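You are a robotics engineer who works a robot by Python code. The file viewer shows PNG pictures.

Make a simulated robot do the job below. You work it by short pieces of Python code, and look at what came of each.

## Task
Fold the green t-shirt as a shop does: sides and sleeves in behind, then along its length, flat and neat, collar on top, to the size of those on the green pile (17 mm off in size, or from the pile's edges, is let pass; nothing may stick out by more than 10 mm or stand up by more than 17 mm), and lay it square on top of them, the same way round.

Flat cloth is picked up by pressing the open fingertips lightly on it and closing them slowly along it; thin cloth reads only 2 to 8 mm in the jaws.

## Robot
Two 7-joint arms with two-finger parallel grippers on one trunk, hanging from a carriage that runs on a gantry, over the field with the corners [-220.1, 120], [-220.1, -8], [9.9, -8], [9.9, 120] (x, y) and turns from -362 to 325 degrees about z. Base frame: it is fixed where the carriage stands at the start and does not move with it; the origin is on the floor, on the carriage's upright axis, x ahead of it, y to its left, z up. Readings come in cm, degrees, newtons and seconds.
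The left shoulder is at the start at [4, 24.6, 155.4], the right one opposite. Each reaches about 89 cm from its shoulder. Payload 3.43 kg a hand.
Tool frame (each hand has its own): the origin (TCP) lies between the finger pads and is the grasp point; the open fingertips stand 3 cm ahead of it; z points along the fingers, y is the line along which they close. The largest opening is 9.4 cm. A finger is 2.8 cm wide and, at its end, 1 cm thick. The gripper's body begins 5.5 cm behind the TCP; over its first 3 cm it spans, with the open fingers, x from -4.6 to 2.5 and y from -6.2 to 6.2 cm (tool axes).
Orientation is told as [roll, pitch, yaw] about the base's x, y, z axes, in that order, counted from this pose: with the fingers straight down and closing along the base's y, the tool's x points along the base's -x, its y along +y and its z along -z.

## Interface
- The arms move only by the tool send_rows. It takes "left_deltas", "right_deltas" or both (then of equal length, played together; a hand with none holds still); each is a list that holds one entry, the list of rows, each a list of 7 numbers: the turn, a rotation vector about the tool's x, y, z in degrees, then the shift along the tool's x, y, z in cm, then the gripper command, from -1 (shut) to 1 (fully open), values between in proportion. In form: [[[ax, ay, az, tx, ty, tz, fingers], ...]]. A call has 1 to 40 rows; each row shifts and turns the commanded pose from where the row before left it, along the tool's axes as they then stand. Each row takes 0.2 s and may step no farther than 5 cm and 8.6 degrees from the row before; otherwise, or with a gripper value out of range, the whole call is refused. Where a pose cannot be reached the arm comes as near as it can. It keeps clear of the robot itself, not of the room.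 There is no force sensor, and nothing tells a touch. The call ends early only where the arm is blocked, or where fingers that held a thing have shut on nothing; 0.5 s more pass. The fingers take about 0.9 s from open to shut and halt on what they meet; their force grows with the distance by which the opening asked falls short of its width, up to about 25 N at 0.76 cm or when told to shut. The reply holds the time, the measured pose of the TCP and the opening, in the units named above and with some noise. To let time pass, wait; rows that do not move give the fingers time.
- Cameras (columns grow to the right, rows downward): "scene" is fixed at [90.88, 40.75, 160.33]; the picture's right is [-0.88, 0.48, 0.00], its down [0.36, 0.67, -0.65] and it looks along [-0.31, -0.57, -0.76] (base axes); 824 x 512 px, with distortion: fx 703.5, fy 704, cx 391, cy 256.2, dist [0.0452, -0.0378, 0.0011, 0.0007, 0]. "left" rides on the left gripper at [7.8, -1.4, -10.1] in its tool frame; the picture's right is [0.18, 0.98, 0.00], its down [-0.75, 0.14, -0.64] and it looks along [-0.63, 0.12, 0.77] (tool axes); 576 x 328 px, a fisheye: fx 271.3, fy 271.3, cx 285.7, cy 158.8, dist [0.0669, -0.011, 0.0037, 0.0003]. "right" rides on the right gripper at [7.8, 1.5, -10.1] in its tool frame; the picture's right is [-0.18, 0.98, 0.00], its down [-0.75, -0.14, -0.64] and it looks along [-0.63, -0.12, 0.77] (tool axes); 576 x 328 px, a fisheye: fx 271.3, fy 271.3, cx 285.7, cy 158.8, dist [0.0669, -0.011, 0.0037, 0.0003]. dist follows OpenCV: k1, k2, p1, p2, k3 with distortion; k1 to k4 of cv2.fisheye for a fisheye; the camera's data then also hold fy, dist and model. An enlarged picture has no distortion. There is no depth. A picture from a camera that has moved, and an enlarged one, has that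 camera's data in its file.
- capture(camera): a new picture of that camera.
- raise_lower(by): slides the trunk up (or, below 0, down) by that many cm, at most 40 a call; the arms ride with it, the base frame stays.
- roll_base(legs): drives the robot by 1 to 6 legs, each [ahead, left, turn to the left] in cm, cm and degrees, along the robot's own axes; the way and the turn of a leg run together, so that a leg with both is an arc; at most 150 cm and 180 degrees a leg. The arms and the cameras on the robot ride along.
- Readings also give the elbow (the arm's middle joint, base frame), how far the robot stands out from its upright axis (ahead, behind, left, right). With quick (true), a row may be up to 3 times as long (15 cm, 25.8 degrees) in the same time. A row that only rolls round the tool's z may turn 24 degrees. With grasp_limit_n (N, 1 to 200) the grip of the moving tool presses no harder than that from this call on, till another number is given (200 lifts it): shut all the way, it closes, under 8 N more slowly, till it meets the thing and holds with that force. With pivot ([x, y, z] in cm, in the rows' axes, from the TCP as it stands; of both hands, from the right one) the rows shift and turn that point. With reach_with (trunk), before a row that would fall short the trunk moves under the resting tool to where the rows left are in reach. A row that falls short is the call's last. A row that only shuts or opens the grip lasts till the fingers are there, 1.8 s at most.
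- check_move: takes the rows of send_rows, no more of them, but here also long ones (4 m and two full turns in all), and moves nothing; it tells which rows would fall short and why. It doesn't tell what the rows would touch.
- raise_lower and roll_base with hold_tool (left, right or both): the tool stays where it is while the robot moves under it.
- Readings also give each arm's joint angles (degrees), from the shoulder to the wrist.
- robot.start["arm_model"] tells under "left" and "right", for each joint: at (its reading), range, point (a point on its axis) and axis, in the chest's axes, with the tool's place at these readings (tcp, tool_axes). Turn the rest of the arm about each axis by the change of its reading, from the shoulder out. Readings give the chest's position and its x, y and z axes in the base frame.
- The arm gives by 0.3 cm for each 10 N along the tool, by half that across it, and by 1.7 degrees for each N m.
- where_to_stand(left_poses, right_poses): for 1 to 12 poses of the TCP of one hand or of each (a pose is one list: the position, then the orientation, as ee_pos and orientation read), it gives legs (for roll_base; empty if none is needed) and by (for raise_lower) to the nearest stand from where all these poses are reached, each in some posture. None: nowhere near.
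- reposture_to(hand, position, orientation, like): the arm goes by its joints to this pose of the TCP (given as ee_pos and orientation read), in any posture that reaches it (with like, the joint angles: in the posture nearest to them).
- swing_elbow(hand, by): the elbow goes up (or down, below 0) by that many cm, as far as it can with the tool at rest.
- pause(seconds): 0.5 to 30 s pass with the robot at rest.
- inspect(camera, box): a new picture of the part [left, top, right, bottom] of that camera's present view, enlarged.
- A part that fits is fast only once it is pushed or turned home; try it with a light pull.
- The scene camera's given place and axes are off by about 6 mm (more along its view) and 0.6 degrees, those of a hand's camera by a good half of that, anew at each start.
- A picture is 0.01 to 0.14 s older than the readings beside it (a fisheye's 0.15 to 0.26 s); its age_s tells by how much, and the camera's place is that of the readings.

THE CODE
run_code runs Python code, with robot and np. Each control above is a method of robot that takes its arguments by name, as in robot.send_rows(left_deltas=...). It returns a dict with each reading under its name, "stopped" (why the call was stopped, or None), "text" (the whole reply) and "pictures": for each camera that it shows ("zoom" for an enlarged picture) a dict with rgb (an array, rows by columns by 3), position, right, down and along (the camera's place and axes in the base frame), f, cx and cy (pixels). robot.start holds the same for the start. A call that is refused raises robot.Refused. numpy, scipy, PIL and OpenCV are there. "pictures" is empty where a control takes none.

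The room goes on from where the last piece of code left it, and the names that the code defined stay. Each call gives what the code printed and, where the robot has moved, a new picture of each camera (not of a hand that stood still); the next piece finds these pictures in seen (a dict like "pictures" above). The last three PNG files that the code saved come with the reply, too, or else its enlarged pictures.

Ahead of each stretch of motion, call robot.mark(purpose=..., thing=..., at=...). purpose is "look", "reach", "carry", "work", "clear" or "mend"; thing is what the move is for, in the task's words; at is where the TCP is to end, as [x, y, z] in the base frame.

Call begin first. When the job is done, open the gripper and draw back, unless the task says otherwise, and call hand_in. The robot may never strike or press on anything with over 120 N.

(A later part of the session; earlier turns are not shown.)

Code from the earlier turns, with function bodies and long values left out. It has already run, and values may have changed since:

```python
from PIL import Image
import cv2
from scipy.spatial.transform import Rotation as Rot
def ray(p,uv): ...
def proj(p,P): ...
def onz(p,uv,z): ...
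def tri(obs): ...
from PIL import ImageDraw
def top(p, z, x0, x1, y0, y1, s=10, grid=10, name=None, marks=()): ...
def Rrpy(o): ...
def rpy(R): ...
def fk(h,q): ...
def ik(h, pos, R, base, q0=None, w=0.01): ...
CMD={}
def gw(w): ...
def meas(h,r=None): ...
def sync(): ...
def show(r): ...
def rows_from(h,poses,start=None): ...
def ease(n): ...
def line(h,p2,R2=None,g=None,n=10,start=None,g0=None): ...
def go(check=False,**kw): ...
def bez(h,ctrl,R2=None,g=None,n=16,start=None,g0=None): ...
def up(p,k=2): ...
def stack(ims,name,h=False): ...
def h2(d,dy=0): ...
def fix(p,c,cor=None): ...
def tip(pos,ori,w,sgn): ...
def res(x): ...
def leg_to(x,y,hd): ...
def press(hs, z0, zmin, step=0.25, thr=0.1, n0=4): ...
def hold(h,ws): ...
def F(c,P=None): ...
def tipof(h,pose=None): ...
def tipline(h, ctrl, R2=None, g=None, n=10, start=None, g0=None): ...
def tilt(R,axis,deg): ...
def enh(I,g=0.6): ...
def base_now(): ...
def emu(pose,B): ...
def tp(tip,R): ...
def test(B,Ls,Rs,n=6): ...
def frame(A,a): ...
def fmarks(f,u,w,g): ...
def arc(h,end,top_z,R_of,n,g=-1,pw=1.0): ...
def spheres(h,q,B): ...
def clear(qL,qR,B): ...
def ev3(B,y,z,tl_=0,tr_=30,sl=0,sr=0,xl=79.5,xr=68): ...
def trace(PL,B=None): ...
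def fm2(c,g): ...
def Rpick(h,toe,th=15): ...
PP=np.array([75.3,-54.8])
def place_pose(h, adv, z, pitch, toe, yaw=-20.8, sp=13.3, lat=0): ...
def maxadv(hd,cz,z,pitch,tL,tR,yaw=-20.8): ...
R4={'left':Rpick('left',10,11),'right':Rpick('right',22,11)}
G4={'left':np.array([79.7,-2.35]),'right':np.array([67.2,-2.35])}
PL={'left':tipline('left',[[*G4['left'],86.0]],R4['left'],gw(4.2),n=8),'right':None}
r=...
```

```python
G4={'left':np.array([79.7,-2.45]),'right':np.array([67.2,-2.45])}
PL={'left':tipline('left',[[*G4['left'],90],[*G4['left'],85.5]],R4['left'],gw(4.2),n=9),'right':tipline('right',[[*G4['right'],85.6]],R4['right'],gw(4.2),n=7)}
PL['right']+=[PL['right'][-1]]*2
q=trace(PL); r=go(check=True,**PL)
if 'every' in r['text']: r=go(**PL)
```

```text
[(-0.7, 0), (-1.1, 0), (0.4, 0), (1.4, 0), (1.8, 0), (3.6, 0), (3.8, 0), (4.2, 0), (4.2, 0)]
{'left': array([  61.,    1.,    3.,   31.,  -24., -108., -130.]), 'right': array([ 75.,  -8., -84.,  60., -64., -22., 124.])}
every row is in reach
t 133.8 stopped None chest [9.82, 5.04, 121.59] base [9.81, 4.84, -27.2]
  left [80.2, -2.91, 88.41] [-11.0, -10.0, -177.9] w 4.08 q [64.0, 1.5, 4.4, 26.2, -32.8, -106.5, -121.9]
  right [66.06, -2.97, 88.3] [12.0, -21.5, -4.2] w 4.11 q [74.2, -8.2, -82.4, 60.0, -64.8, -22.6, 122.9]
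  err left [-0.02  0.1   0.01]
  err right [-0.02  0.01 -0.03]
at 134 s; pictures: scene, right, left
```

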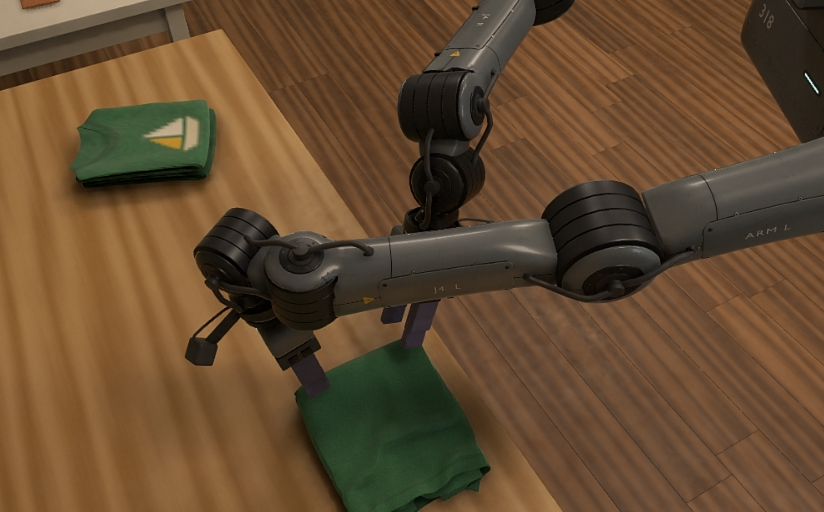

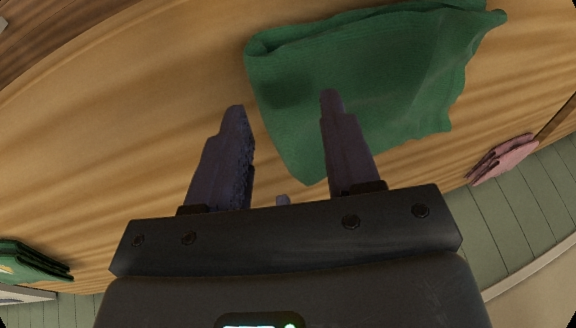

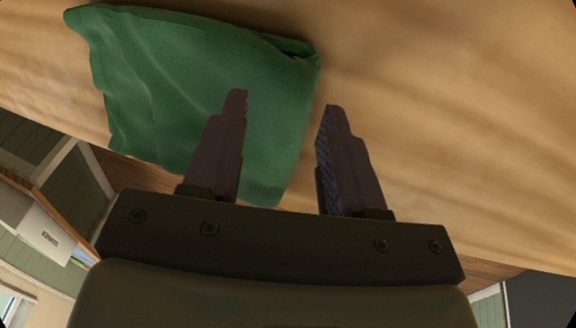

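```python
PL={'left':tipline('left',[[*G4['left'],80.75]],n=8),'right':tipline('right',[[*G4['right'],81.0]],n=8)}
r=go(check=True,**PL)
if 'every' in r['text']:
    r=go(**PL)
    r=robot.inspect(camera='right',box=[200,30,370,180]);i1=enh(Image.fromarray(r['pictures']['zoom']['rgb']),0.5)
    r=robot.inspect(camera='left',box=[200,40,370,190]);i2=enh(Image.fromarray(r['pictures']['zoom']['rgb']),0.5);stack([i1,i2],'a.png',True)
```

```text
every row is in reach
t 135.7 stopped None chest [9.84, 5.04, 121.6] base [9.8, 4.84, -27.2]
  left [80.24, -2.89, 83.71] [-11.1, -9.9, -178.0] w 4.11 q [66.1, 1.8, -2.5, 15.1, -22.4, -95.5, -130.2]
  right [66.14, -2.97, 83.82] [12.0, -21.5, -4.2] w 4.11 q [70.4, -8.9, -85.0, 56.3, -59.3, -22.9, 118.5]
  err left [0.02 0.12 0.06]
  err right [0.06 0.01 0.09]
at 136 s; pictures: scene, right, left, a.png
```

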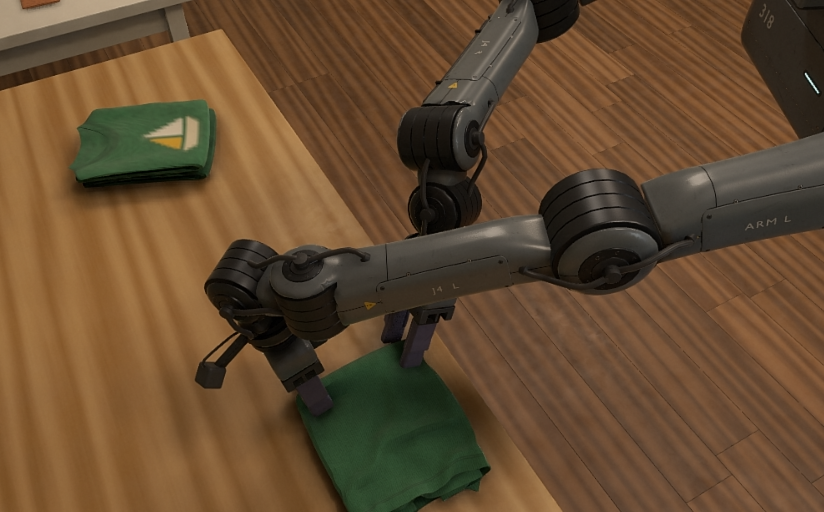

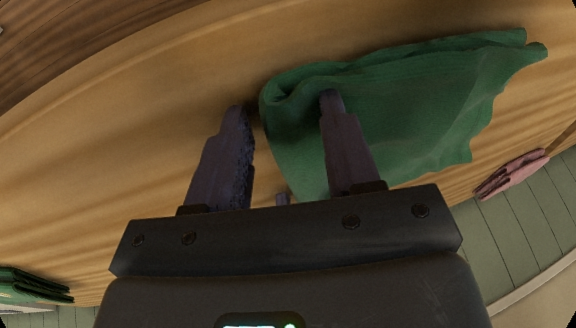

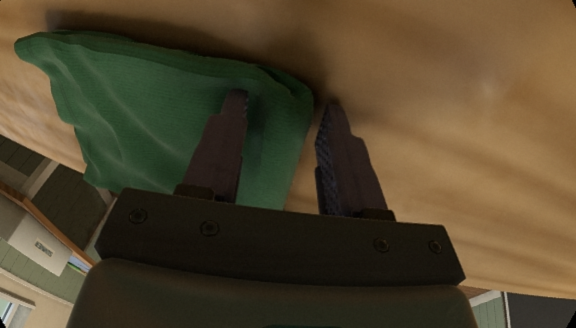

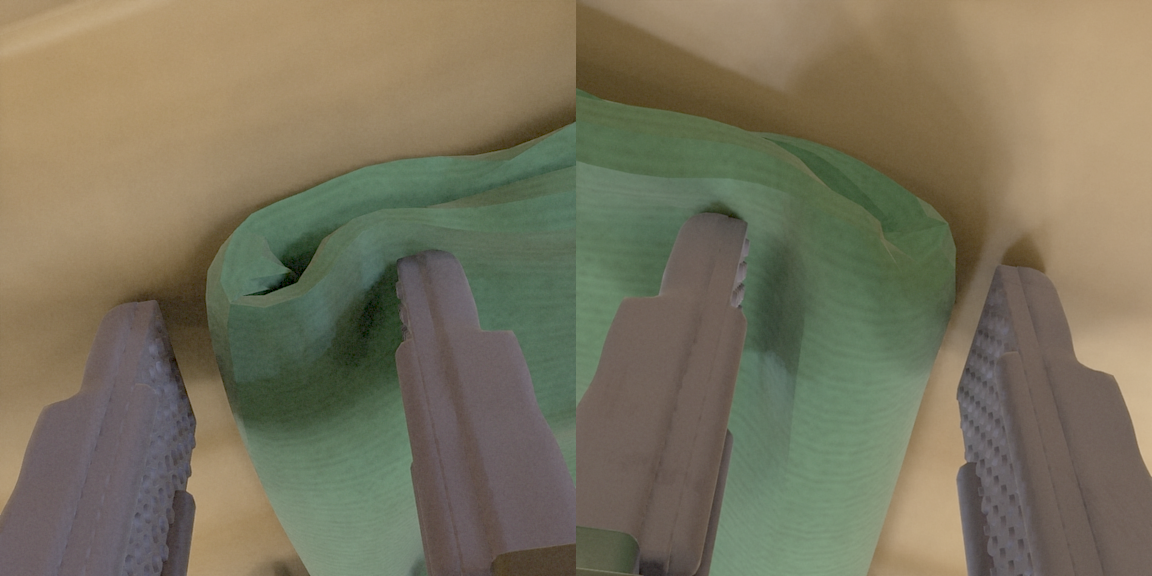

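```python
PL={}
for h in ('left','right'):
    p,R=CMD[h]; U=np.array([0,0,1.])
    PL[h]=[(p+z*U,R,gw(w)) for z,w in ((0,3.4),(0,2.8),(0.2,2.8),(0.2,2.2),(0.45,2.2),(0.45,1.6),(0.45,0),(0.45,0))]
r=go(**PL)
r=robot.inspect(camera='right',box=[200,30,370,180]);i1=enh(Image.fromarray(r['pictures']['zoom']['rgb']),0.5)
r=robot.inspect(camera='left',box=[200,40,370,190]);i2=enh(Image.fromarray(r['pictures']['zoom']['rgb']),0.5);stack([i1,i2],'a.png',True)
```

```text
t 139.7 stopped None chest [9.85, 5.05, 121.59] base [9.8, 4.84, -27.2]
  left [80.25, -2.94, 84.13] [-11.2, -9.5, -177.9] w 0.87 q [65.6, 1.9, -2.1, 16.8, -25.5, -96.6, -127.3]
  right [66.14, -2.89, 84.26] [12.3, -21.5, -4.4] w 0.81 q [70.6, -8.8, -84.4, 56.8, -59.8, -23.0, 118.9]
  err left [0.03 0.07 0.03]
  err right [0.06 0.09 0.08]
at 140 s; pictures: scene, right, left, a.png
```

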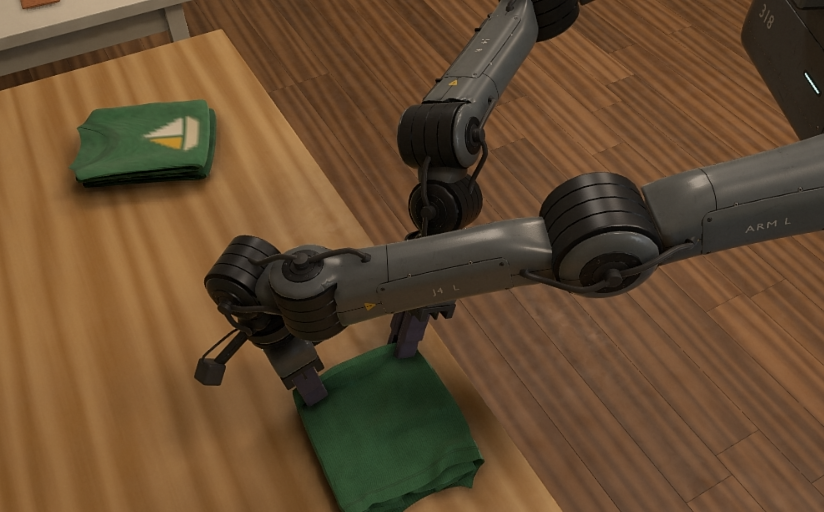

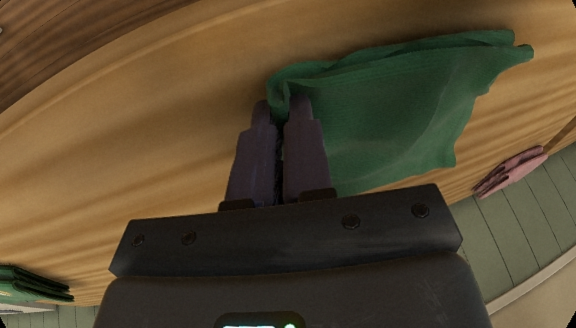

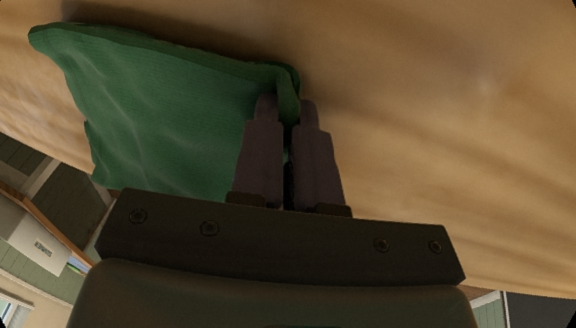

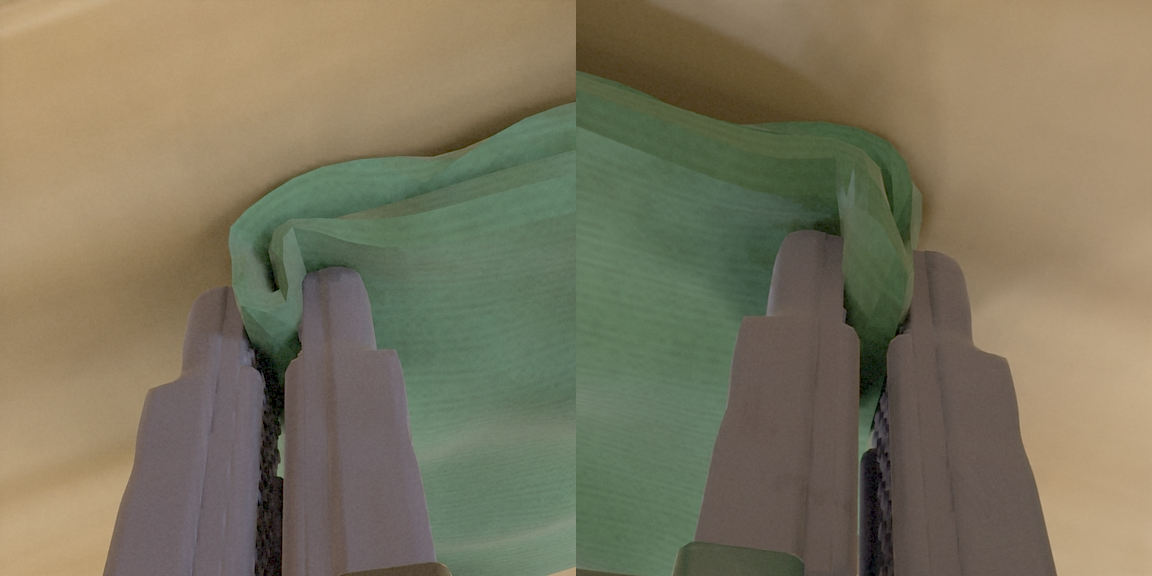

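```python
robot.mark(purpose='carry',thing='green t-shirt',at=[80.2,-2.9,108.6])
r=robot.raise_lower(by=24.5); show(r); sync()
```

```text
t 143.2 stopped None chest [9.81, 5.04, 146.12] base [9.8, 4.84, -27.2]
  left [80.2, -2.98, 108.52] [-11.2, -9.5, -177.9] w 0.84 q [65.7, 1.9, -2.2, 16.4, -25.1, -96.3, -127.6]
  right [66.08, -2.98, 108.6] [12.1, -21.5, -4.3] w 0.75 q [71.2, -8.8, -85.7, 56.8, -59.4, -22.1, 119.6]
at 143 s; pictures: scene, right, left
```

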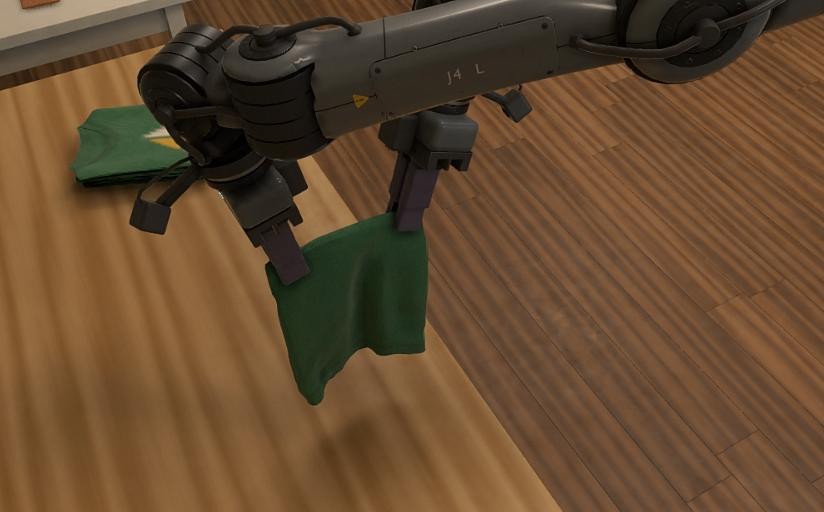

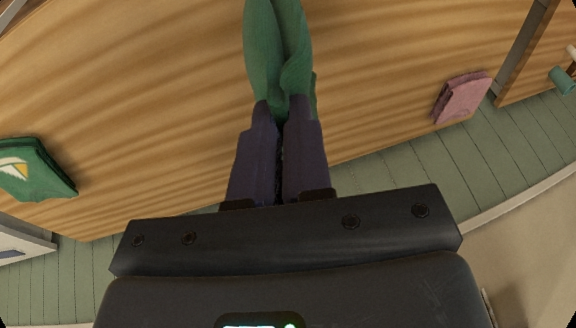

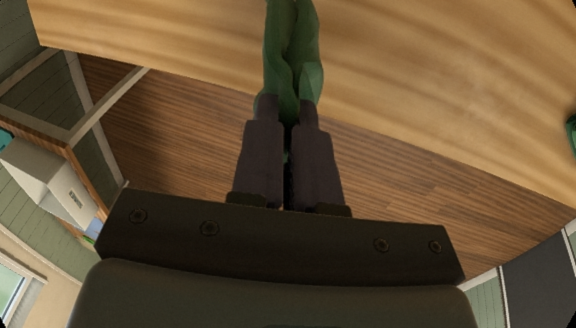

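```python
P22=dict(seen)
r=robot.inspect(camera='scene',box=[230,190,460,420]);zs=fix(r['pictures']['zoom'],'scene');enh(Image.fromarray(zs['rgb']),0.5).save('a.png')
def onplane(p,uv,P,n):
    d=ray(p,uv); o=np.array(p['position']); t=((np.array(P)-o)@n)/(d@n); return o+d*t[:,None]
print(onplane(F('scene'),[(315,405),(424,352),(362,348),(380,355),(267,263),(428,235)],[73,-2,100],np.array([0,1.,0])).round(1))
r=robot.inspect(camera='right',box=[210,0,360,140]);i1=enh(Image.fromarray(r['pictures']['zoom']['rgb']),0.5)
r=robot.inspect(camera='left',box=[215,0,365,140]);i2=enh(Image.fromarray(r['pictures']['zoom']['rgb']),0.5);stack([i1,i2],'b.png',True)
```

```text
[[ 80.1  -2.   79. ]
 [ 63.8  -2.   79.1]
 [ 72.9  -2.   87.1]
 [ 70.5  -2.   83.6]
 [ 82.2  -2.  109.1]
 [ 64.1  -2.  103.2]]
at 144 s; pictures: a.png, b.png
```

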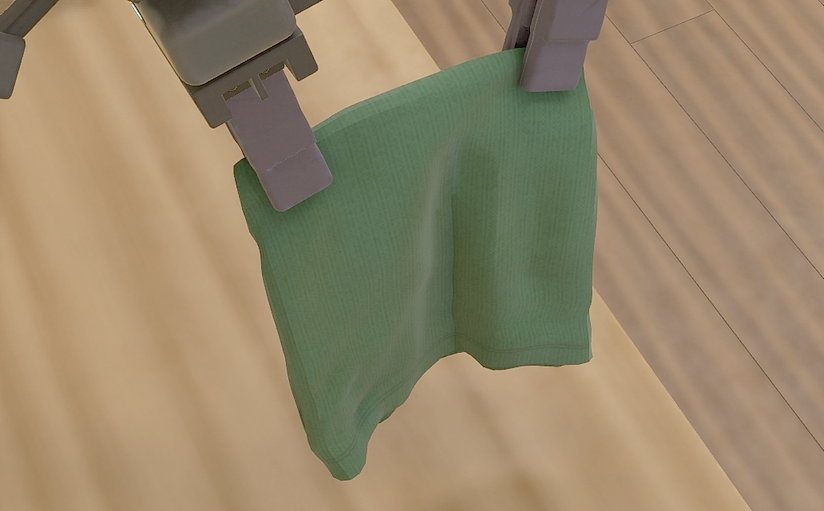

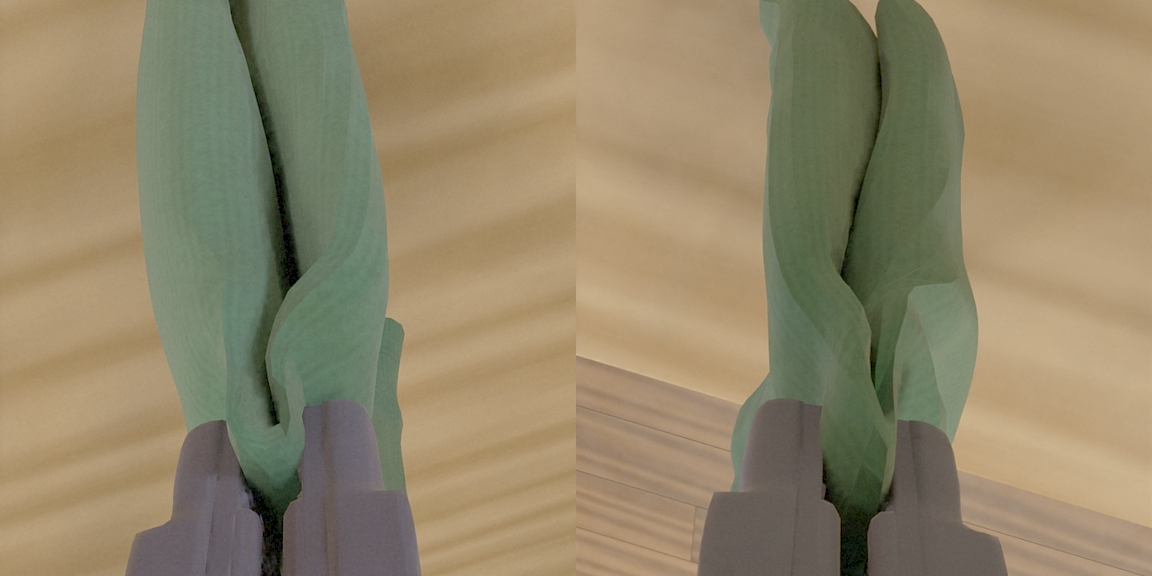

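```python
robot.mark(purpose='carry',thing='green t-shirt',at=[69.0,-45.5,108.5])
r=robot.roll_base(legs=[leg_to(10.3,-8.5,-28.5)]); show(r); sync()
tL,tR=tipof('left'),tipof('right'); c0=(tL+tR)/2; v=tL-tR; sp0=np.linalg.norm(v[:2]); a0=np.degrees(np.arctan2(v[1],v[0])); print(c0,sp0,a0)
D0=np.array([np.cos(np.radians(-20.8)),np.sin(np.radians(-20.8))])
def pair(c,ang,pitch,tl_,tr_,sp):
    # ang: direction from the right grip to the left one
    Rz=Rot.from_euler('z',ang,degrees=True).as_matrix(); l=Rz[:,0]
    return {h:tp(np.array(c)+(1 if h=='left' else -1)*sp/2*l,Rz@Rpick(h,toe,-pitch))+(-1,) for h,toe in (('left',tl_),('right',tr_))}
def pairpath(k0,k1,n,prof=None):
    o={'left':[],'right':[]}
    for s in (ease(n) if prof is None else prof):
        k=[np.array(a,float)+(np.array(b,float)-np.array(a,float))*s for a,b in zip(k0,k1)]
        P=pair(*k)
        for h in o: o[h].append(P[h])
    return o
SP=sp0+0.5
K0=[c0,a0,-11,10,22,sp0]; K1=[[*(PP-6*D0),106.3],69.2,45,13,18,SP]
PL=pairpath(K0,K1,26)
q=trace(PL); r=go(check=True,**PL)
```

```text
t 145.5 stopped None chest [9.94, -7.67, 146.12] base [9.72, -7.71, -28.4]
  left [80.13, -17.47, 108.56] [-11.2, -9.9, -179.4] w 0.84 q [66.5, 1.7, -2.5, 14.9, -23.2, -95.8, -129.5]
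  right [65.97, -17.08, 108.65] [11.9, -21.5, -5.7] w 0.75 q [71.2, -8.9, -85.8, 56.8, -59.5, -22.3, 119.8]
[ 73.35997834 -16.73196447 105.78984497] 12.520090556757712 -1.4706459007244024
[(5.9, 0), (6.5, 0), (7.5, 0), (8.1, 0), (9.3, 0), (9.4, 0), (9.0, 0), (8.7, 0), (9.2, 0), (9.7, 0), (8.7, 0), (9.7, 0), (8.4, 0), (8.9, 0), (8.2, 0), (9.1, 0), (9.1, 0), (9.1, 0), (8.6, 0), (9.1, 0), (8.3, 0), (9.8, 0), (8.7, 0), (9.5, 0), (8.6, 0), (9.5, 0)]
{'left': array([ 35., -18., -23.,  56.,  20., -48., -79.]), 'right': array([  82.,   32., -117.,   65.,  -11.,    1.,   25.])}
every row is in reach
at 147 s; pictures: scene, right, left
```

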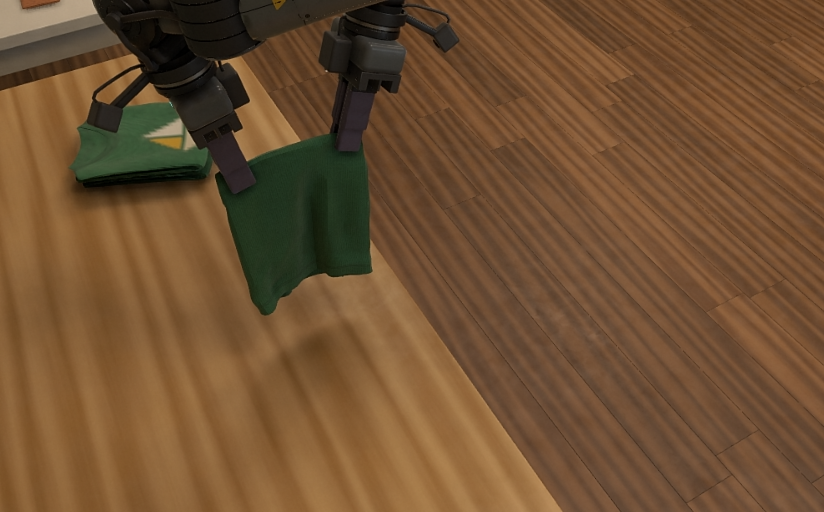

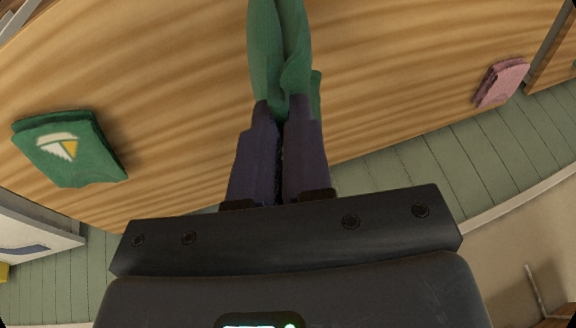

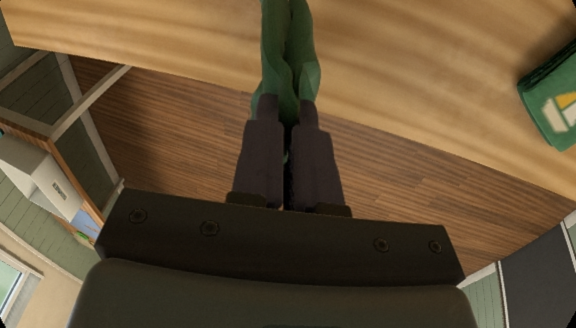

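```python
r=go(**PL)
```

```text
t 153.8 stopped None chest [9.93, -7.68, 146.12] base [9.72, -7.72, -28.4]
  left [70.29, -45.25, 108.34] [45.8, -9.0, -120.0] w 0.78 q [36.4, -14.1, -28.6, 56.1, 16.3, -49.7, -70.7]
  right [65.16, -58.9, 108.33] [-46.3, -12.8, 82.2] w 0.75 q [82.1, 31.4, -116.8, 64.6, -11.4, 1.3, 24.9]
  err left [-0.02 -0.03 -0.03]
  err right [-0.    0.01  0.01]
at 154 s; pictures: scene, right, left
```

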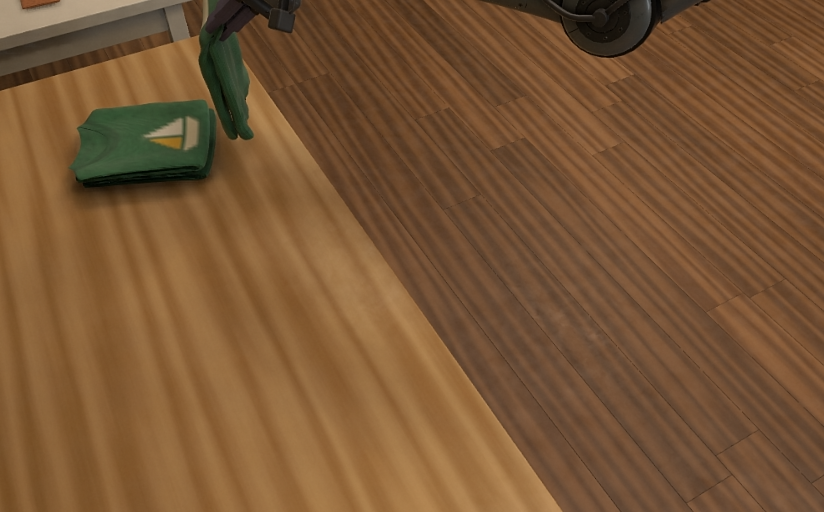

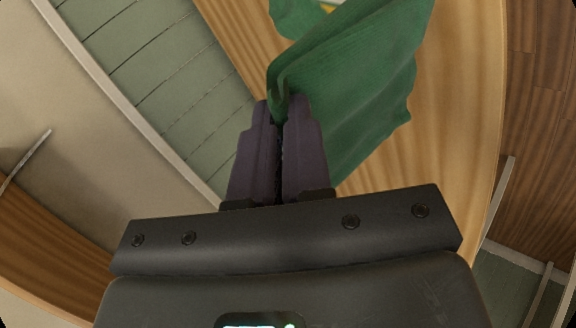

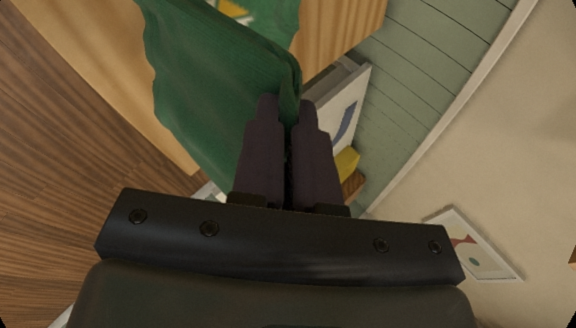

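```python
P23=dict(seen)
r=robot.inspect(camera='scene',box=[150,0,330,160]);zs=fix(r['pictures']['zoom'],'scene');enh(Image.fromarray(zs['rgb']),0.5).save('a.png')
L0=np.array([-D0[1],D0[0]]); 
def pc(P): P=np.atleast_2d(P); return np.c_[(P[:,:2]-PP)@D0,(P[:,:2]-PP)@L0,P[:,2]].round(1)
for lat in (8.5,7.5): print(pc(onplane(F('scene'),[(232,139),(248,139)],np.r_[PP+lat*L0,0],np.r_[L0,0])))
UP={h:line(h,CMD[h][0]+[0,0,40],n=20) for h in ('left','right')}
q=trace(UP); r=go(check=True,**UP)
```

```text
[[-5.2  8.5 88.6]
 [-7.6  8.5 88.3]]
[[-5.   7.5 87.7]
 [-7.5  7.5 87.4]]
[(9.7, 0), (9.1, 0), (9.2, 0), (9.4, 0), (9.3, 0), (8.6, 0), (8.5, 0), (9.1, 0), (8.5, 0), (8.5, 0), (9.2, 0), (9.4, 0), (9.0, 0), (9.9, 0), (8.9, 0), (9.1, 0), (10.1, 0), (9.8, 0), (9.6, 0), (9.2, 0)]
{'left': array([ 70., -18., -23.,  67.,  19., -92., -75.]), 'right': array([ 121.,   33., -110.,   70.,  -47.,   17.,   35.])}
every row is in reach
at 159 s; pictures: scene, a.png
```

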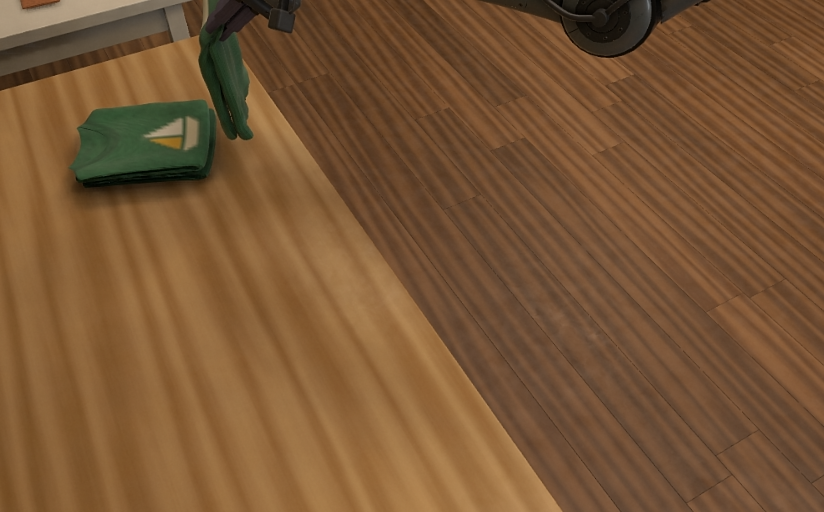

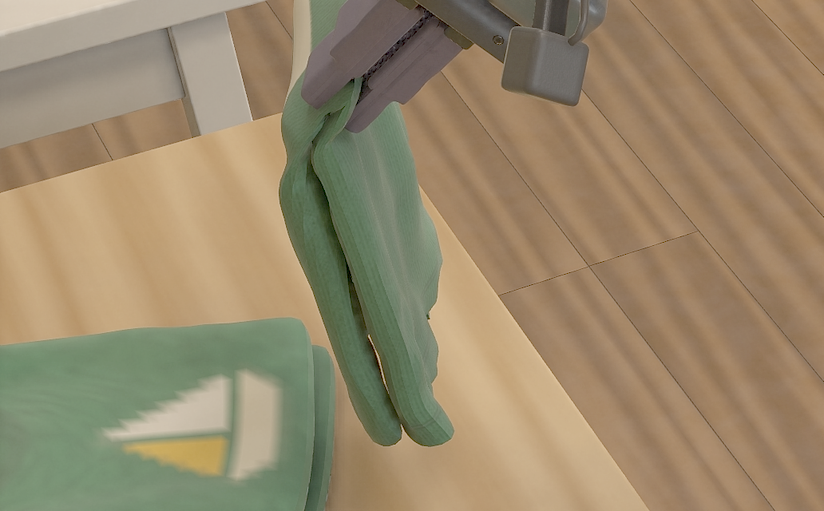

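```python
r=robot.raise_lower(by=-40,hold_tool='both'); show(r); sync()
print(pc(np.array([tipof('left'),tipof('right')])))
```

```text
t 165.8 stopped None chest [9.93, -7.67, 106.18] base [9.72, -7.72, -28.4]
  left [70.29, -45.22, 108.4] [45.8, -9.0, -120.0] w 0.78 q [69.8, -17.9, -23.6, 66.8, 21.3, -92.5, -77.1]
  right [65.14, -58.85, 108.37] [-46.3, -12.8, 82.2] w 0.75 q [120.7, 33.4, -108.7, 70.1, -47.9, 17.2, 34.3]
[[ -6.    6.5 106.3]
 [ -6.   -6.5 106.3]]
at 166 s; pictures: scene
```

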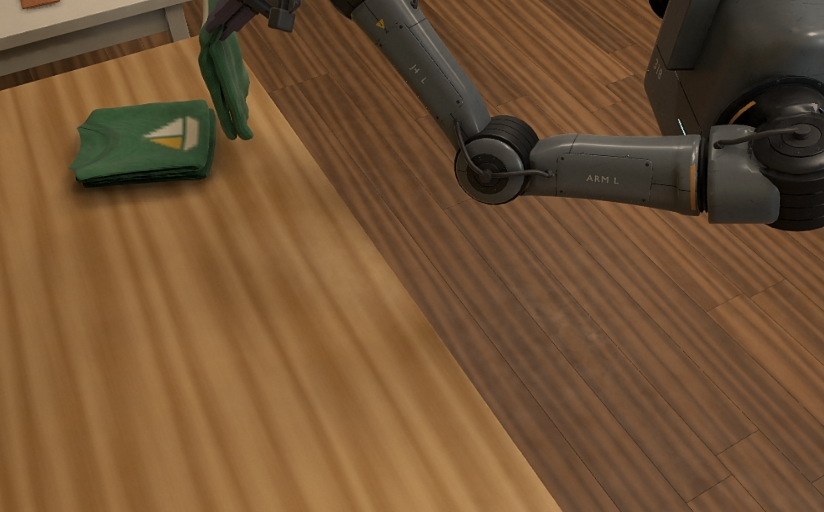

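```python
def simchain(keys,gam=0.5,tau=0.075,delay=0.1,T=None,L=20.0,N=10,ground=True,dt=0.002,mu=0.8,rowt=None):
    keys=np.array(keys,float); tk=np.arange(len(keys))*0.2 if rowt is None else np.r_[0,np.cumsum(rowt)]; T=T or tk[-1]+0.8
    l=L/N; P=np.c_[np.full(N+1,keys[0,0]),keys[0,1]-l*np.arange(N+1)]; V=np.zeros_like(P); a=keys[0].copy(); b=a.copy(); out=[]
    w=np.ones(N+1); w[0]=0; w[-1]=2
    for i in range(int(T/dt)):
        t=i*dt; u=np.array([np.interp(t-delay,tk,keys[:,0]),np.interp(t-delay,tk,keys[:,1])])
        a+=(u-a)*dt/tau; b+=(a-b)*dt/tau
        V[:,1]-=981*dt; V*=1-gam*dt; Q=P+V*dt; Q[0]=b; pen=np.zeros(N+1)
        for it in range(6):
            for par in (0,1):
                I=np.arange(par,N,2); d=Q[I+1]-Q[I]; n=np.linalg.norm(d,axis=1); c=((n-l)/n/(w[I]+w[I+1]))[:,None]*d
                Q[I]+=w[I,None]*c; Q[I+1]-=w[I+1,None]*c
            if ground:
                g=np.where((Q[:,0]>0)&(Q[:,0]<21.5),84.3,80.5); m=np.maximum(g-Q[:,1],0); m[0]=0; m=np.minimum(m,0.3); Q[:,1]+=m; pen+=m
        dx=Q[:,0]-P[:,0]; Q[:,0]-=np.clip(dx,-mu*pen,mu*pen)
        V=(Q-P)/dt; P=Q; out.append(P.copy())
    return np.array(out)
def rep(keys,**k):
    o=simchain(keys,**k); tipx=o[:,-1,0]; i=tipx.argmax(); td=np.where(o[:,-1,1]<84.4)[0]
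    return 'max %.1f at %.2f z %.1f'%(tipx[i],i*.002,o[i,-1,1]),('touch %.2f x %.1f'%(td[0]*.002,tipx[td[0]]) if len(td) else ''),'end %.1f'%tipx[-1]
for gam in (0.3,2,4):
    print('gam',gam)
    print(' stroke2',rep([(-6,106.3),(2.5,106.3),(11,106.3)],gam=gam,ground=False))
    print(' stroke1',rep([(-3,106.3),(11,106.3)],gam=gam,ground=False))
    print(' pump',rep([(11,106.3),(3.5,106.3),(-4,106.3),(3.5,106.3),(11,106.3)],gam=gam,ground=False))
    print(' stroke2+drop',rep([(-6,106.3),(2.5,106.3),(11,106.3),(11,94)],gam=gam))
    print(' pump+drop',rep([(11,106.3),(3.5,106.3),(-4,106.3),(3.5,106.3),(11,106.3),(11,94)],gam=gam))
for adv in (10.5,11,11.5,12):
    for tl_,tr_ in ((13,18),(17,13)):
        PL=pairpath(K1,[[*(PP+adv*D0),106.3],69.2,85,tl_,tr_,SP],4); P2_=pairpath([[*(PP+adv*D0),106.3],69.2,85,tl_,tr_,SP],[[*(PP+adv*D0),94],69.2,82,tl_,tr_,SP],2)
        print(adv,tl_,tr_); go(check=True,**{h:PL[h]+P2_[h] for h in PL})
```

```text
gam 0.3
 stroke2 ('max 21.1 at 0.83 z 89.4', '', 'end 2.2')
 stroke1 ('max 23.3 at 0.70 z 91.6', '', 'end 4.1')
 pump ('max 25.5 at 1.22 z 93.0', '', 'end -2.3')
 stroke2+drop ('max 18.4 at 0.83 z 84.3', 'touch 0.64 x 11.7', 'end 18.3')
 pump+drop ('max 25.2 at 1.21 z 83.5', 'touch 1.16 x 24.5', 'end 24.5')
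gam 2
 stroke2 ('max 18.5 at 0.85 z 88.0', '', 'end 6.3')
 stroke1 ('max 20.1 at 0.70 z 89.1', '', 'end 8.2')
 pump ('max 21.1 at 1.24 z 89.3', '', 'end 4.2')
 stroke2+drop ('max 10.3 at 0.69 z 84.9', 'touch 0.63 x 8.2', 'end 9.5')
 pump+drop ('max 11.0 at 1.24 z 84.3', 'touch 1.03 x 7.5', 'end 10.8')
gam 4
 stroke2 ('max 16.1 at 0.87 z 87.1', '', 'end 9.2')
 stroke1 ('max 17.0 at 0.71 z 87.4', '', 'end 10.7')
 pump ('max 17.2 at 1.27 z 87.4', '', 'end 8.6')
 stroke2+drop ('max 7.2 at 0.69 z 84.6', 'touch 0.64 x 5.8', 'end 6.8')
 pump+drop ('max 11.0 at 0.00 z 86.3', 'touch 1.05 x 5.0', 'end 7.0')
10.5 13 18
every row is in reach
10.5 17 13
every row is in reach
11 13 18
every row is in reach
11 17 13
every row is in reach
11.5 13 18
every row is in reach
11.5 17 13
every row is in reach
12 13 18
every row is in reach
12 17 13
every row is in reach
at 166 s; pictures: scene
```

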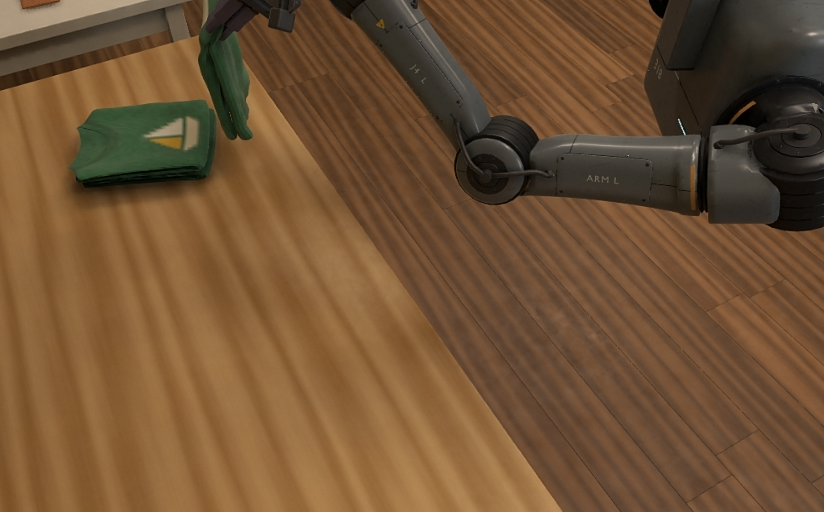

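```python
def K(adv,z,pitch,tl_=15,tr_=16,lat=0,ang=69.2): return [[*(PP+adv*D0+lat*L0),z],ang,pitch,tl_,tr_,SP]
def keyrows(Ks):
    o={'left':[],'right':[]}
    for k in Ks:
        P=pair(*k)
        for h in o: o[h].append(P[h])
    return o
PL=keyrows([K(3,106.8,65,14,17),K(11.5,107,85)])
robot.mark(purpose='carry',thing='green t-shirt',at=[float(v) for v in PL['right'][-1][0]])
t0=robot.capture(camera='scene')
print(t0.get('time'),t0['text'][:200])
a={h+'_deltas':[rows_from(h,PL[h])] for h in PL}
r=robot.send_rows(**a,quick=True)
FR=[]
for i in range(14):
    c=robot.capture(camera='scene'); FR.append((c.get('time'),c['pictures']['scene'],c['text'][:60]))
show(r); print(r['text'][-300:]); print(list(r['pictures'].keys()))
for h in PL: CMD[h]=PL[h][-1][:2]
RS1=r
print([(f[0],f[1]['age_s']) for f in FR],FR[0][2])
ims=[Image.fromarray(p['rgb']).crop((0,0,260,200)) for p in ([r['pictures']['scene']] if 'scene' in r['pictures'] else [])+[f[1] for f in FR]]
I=Image.new('RGB',(260*5,200*3))
for i,im in enumerate(ims[:15]): I.paste(im,(260*(i%5),200*(i//5)))
enh(I).save('a.png')
```

```text
None taken
t 167.4 stopped None chest [9.99, -7.65, 106.12] base [9.73, -7.71, -28.4]
  left [85.9, -51.08, 107.23] [85.0, -1.4, -125.7] w 0.78 q [78.3, -12.2, -36.9, 30.7, 8.9, -28.1, -57.8]
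  right [80.77, -64.71, 107.27] [-85.0, -1.4, 85.4] w 0.72 q [97.9, 18.4, -106.3, 38.1, -1.0, 6.2, 16.4]
low a turn about the tool's z of: [360.0, -220.0]
trunk travel left (down, up): [-21.4, 56.7]
robot x, y, heading: [9.73, -7.71, -28.4]
stands out: [93.0, 9.0, 32.0, 40.0]
chest position: [9.99, -7.65, 106.12]
chest axes: [[0.8787, -0.4774, 0.0002], [0.4774, 0.8787, 0.0004], [-0.0003, -0.0002, 1.0]]
[]
[(None, 0.077), (None, 0.094), (None, 0.087), (None, 0.081), (None, 0.081), (None, 0.081), (None, 0.081), (None, 0.081), (None, 0.081), (None, 0.081), (None, 0.081), (None, 0.081), (None, 0.081), (None, 0.081)] taken
at 169 s; pictures: scene, right, left, a.png
```

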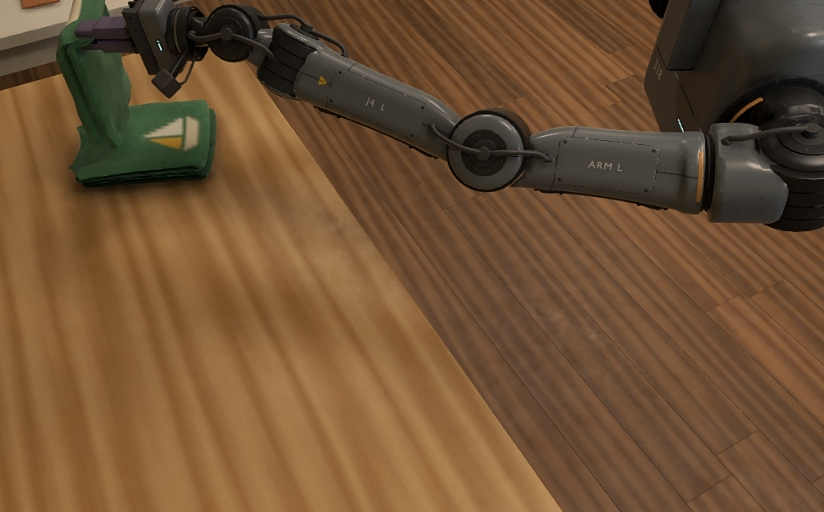

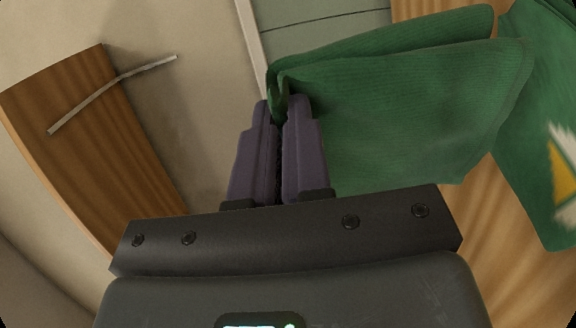

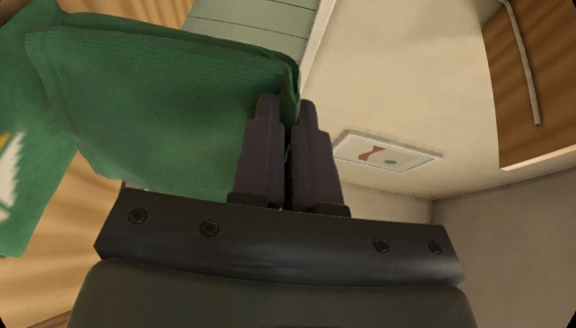

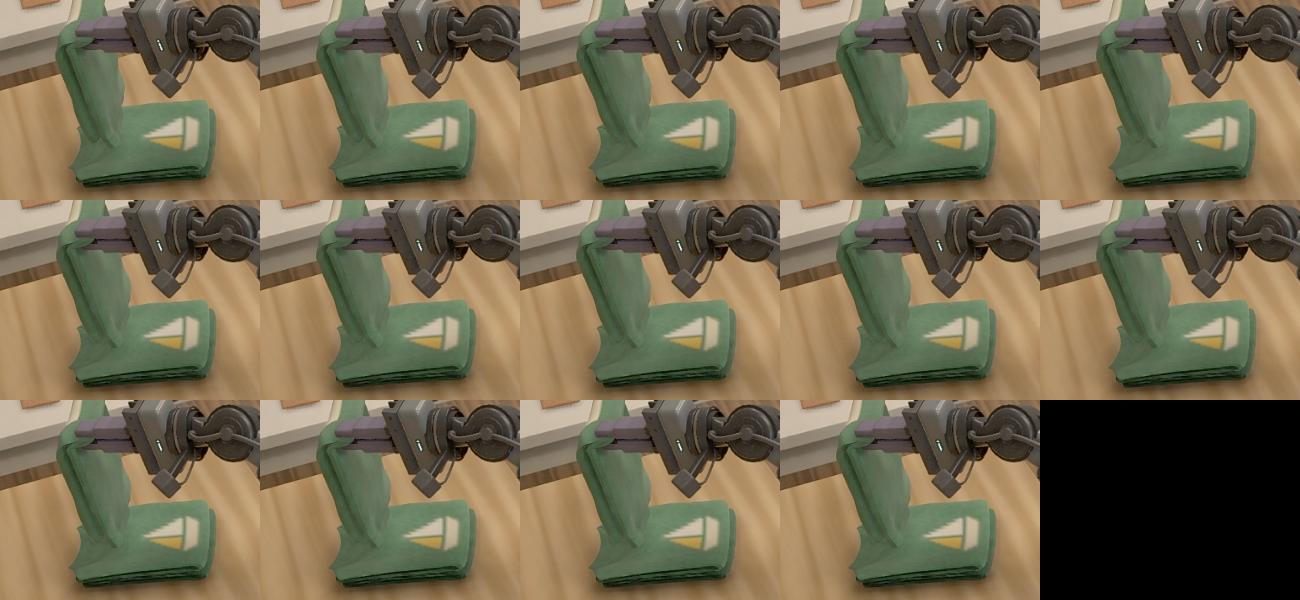

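```python
print(RS1['text'])
r=robot.inspect(camera='scene',box=[20,0,230,190]);zs=fix(r['pictures']['zoom'],'scene');enh(Image.fromarray(zs['rgb']),0.5).save('a.png')
def side(p,lat,name=None,s=22,a0=-8,a1=30,z0=78,z1=112):
    H=int((z1-z0)*s);W=int((a1-a0)*s); A,Zz=np.meshgrid(a1-(np.arange(W)+.5)/s,z1-(np.arange(H)+.5)/s)
    P=np.c_[PP+A.ravel()[:,None]*D0+lat*L0,Zz.ravel()]; uv=proj(p,P).astype(np.float32)
    I=enh(Image.fromarray(cv2.remap(np.ascontiguousarray(p['rgb']),uv[:,0].reshape(H,W),uv[:,1].reshape(H,W),cv2.INTER_CUBIC)),.5); d=ImageDraw.Draw(I,'RGBA')
    for a in range(int(np.ceil(a0/2)*2),a1,2): d.line([((a1-a)*s,0),((a1-a)*s,H)],fill=(255,255,255,50)); d.text(((a1-a)*s+2,2),str(a),fill='yellow')
    for z in range(z0,z1,2): d.line([(0,(z1-z)*s),(W,(z1-z)*s)],fill=(255,255,255,50)); d.text((2,(z1-z)*s+1),str(z),fill='yellow')
    if name: I.save(name)
    return I
stack([side(fix(FR[i][1],'scene'),8.5,a0=6,a1=26) for i in (0,1,2,13)],'b.png',True)
```

```text
time: 167.4
left_ee_pos: [85.9, -51.08, 107.23]
left_orientation: [85.0, -1.4, -125.7]
left_grip_width: 0.78
left_joint angles: [78.3, -12.2, -36.9, 30.7, 8.9, -28.1, -57.8]
left_elbow: [49.5, -11.4, 101.9]
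right_ee_pos: [80.77, -64.71, 107.27]
right_orientation: [-85.0, -1.4, 85.4]
right_grip_width: 0.72
right_joint angles: [97.9, 18.4, -106.3, 38.1, -1.0, 6.2, 16.4]
right_elbow: [26.9, -53.8, 109.8]
left joints allow a turn about the tool's z of: [240.0, -270.0]
right joints allow a turn about the tool's z of: [360.0, -220.0]
trunk travel left (down, up): [-21.4, 56.7]
robot x, y, heading: [9.73, -7.71, -28.4]
stands out: [93.0, 9.0, 32.0, 40.0]
chest position: [9.99, -7.65, 106.12]
chest axes: [[0.8787, -0.4774, 0.0002], [0.4774, 0.8787, 0.0004], [-0.0003, -0.0002, 1.0]]
at 169 s; pictures: a.png, b.png
```

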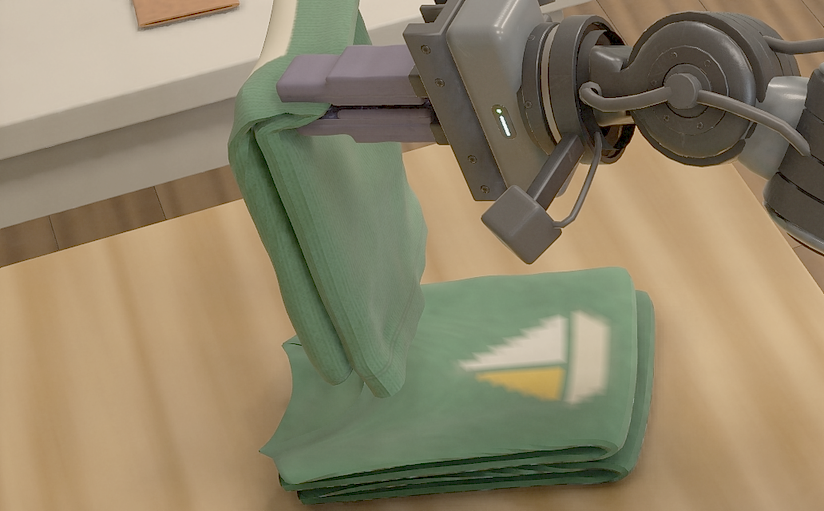

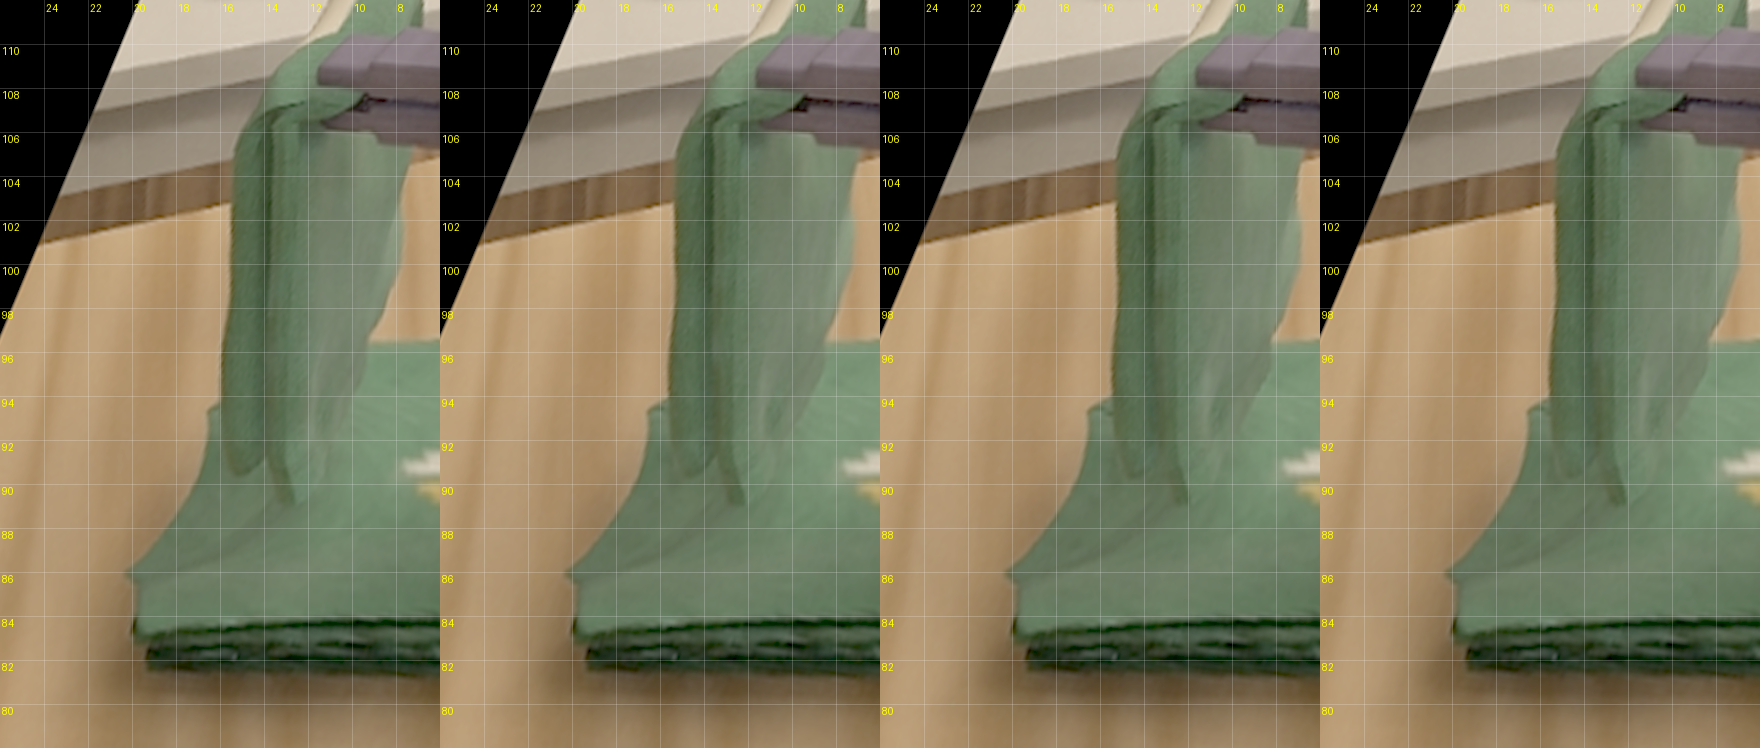

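```python
KC=K(11.5,107,85)
for tl_,tr_ in ((15,16),(19,12)):
  for adv in (13.4,13.8,14.2,14.6):
    A_=pairpath(KC,K(adv,103.5,88,tl_,tr_),4); B_=pairpath(K(adv,103.5,88,tl_,tr_),K(adv-0.3,97,84,tl_,tr_),4)
    a={h+'_deltas':[rows_from(h,A_[h]+B_[h])] for h in A_}
    print(tl_,tr_,adv,robot.check_move(**a)['text'][:150].replace('\n',' | '))
```

```text
15 16 13.4 left hand would fall short: row 3 (row 3: the arm is stretched; short by 0.5 cm and 0.0 degrees; no clear posture reaches the last pose from here; wit
15 16 13.8 left hand would fall short: row 3, 4 (row 3: the arm is stretched; short by 0.7 cm and 0.0 degrees; no clear posture reaches the last pose from here; 
15 16 14.2 left hand would fall short: row 3, 4 (row 3: the arm is stretched; short by 1.5 cm and 1.0 degrees; no clear posture reaches the last pose from here; 
15 16 14.6 left hand would fall short: row 3, 4 (row 3: the arm is stretched; short by 1.7 cm and 1.0 degrees; no clear posture reaches the last pose from here; 
19 12 13.4 left hand would fall short: row 8 (row 8: the arm is stretched; short by 1.0 cm and 1.0 degrees; the last pose is in reach with the trunk moved by -5.
19 12 13.8 left hand would fall short: row 4 (row 4: the arm is stretched; short by 0.7 cm and 1.0 degrees; no clear posture reaches the last pose from here; wit
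19 12 14.2 left hand would fall short: row 3, 4 (row 3: the arm is stretched; short by 0.9 cm and 1.0 degrees; no clear posture reaches the last pose from here; 
19 12 14.6 left hand would fall short: row 3, 4 (row 3: the arm is stretched; short by 1.5 cm and 2.0 degrees; no clear posture reaches the last pose from here;
at 169 s; pictures: scene
```

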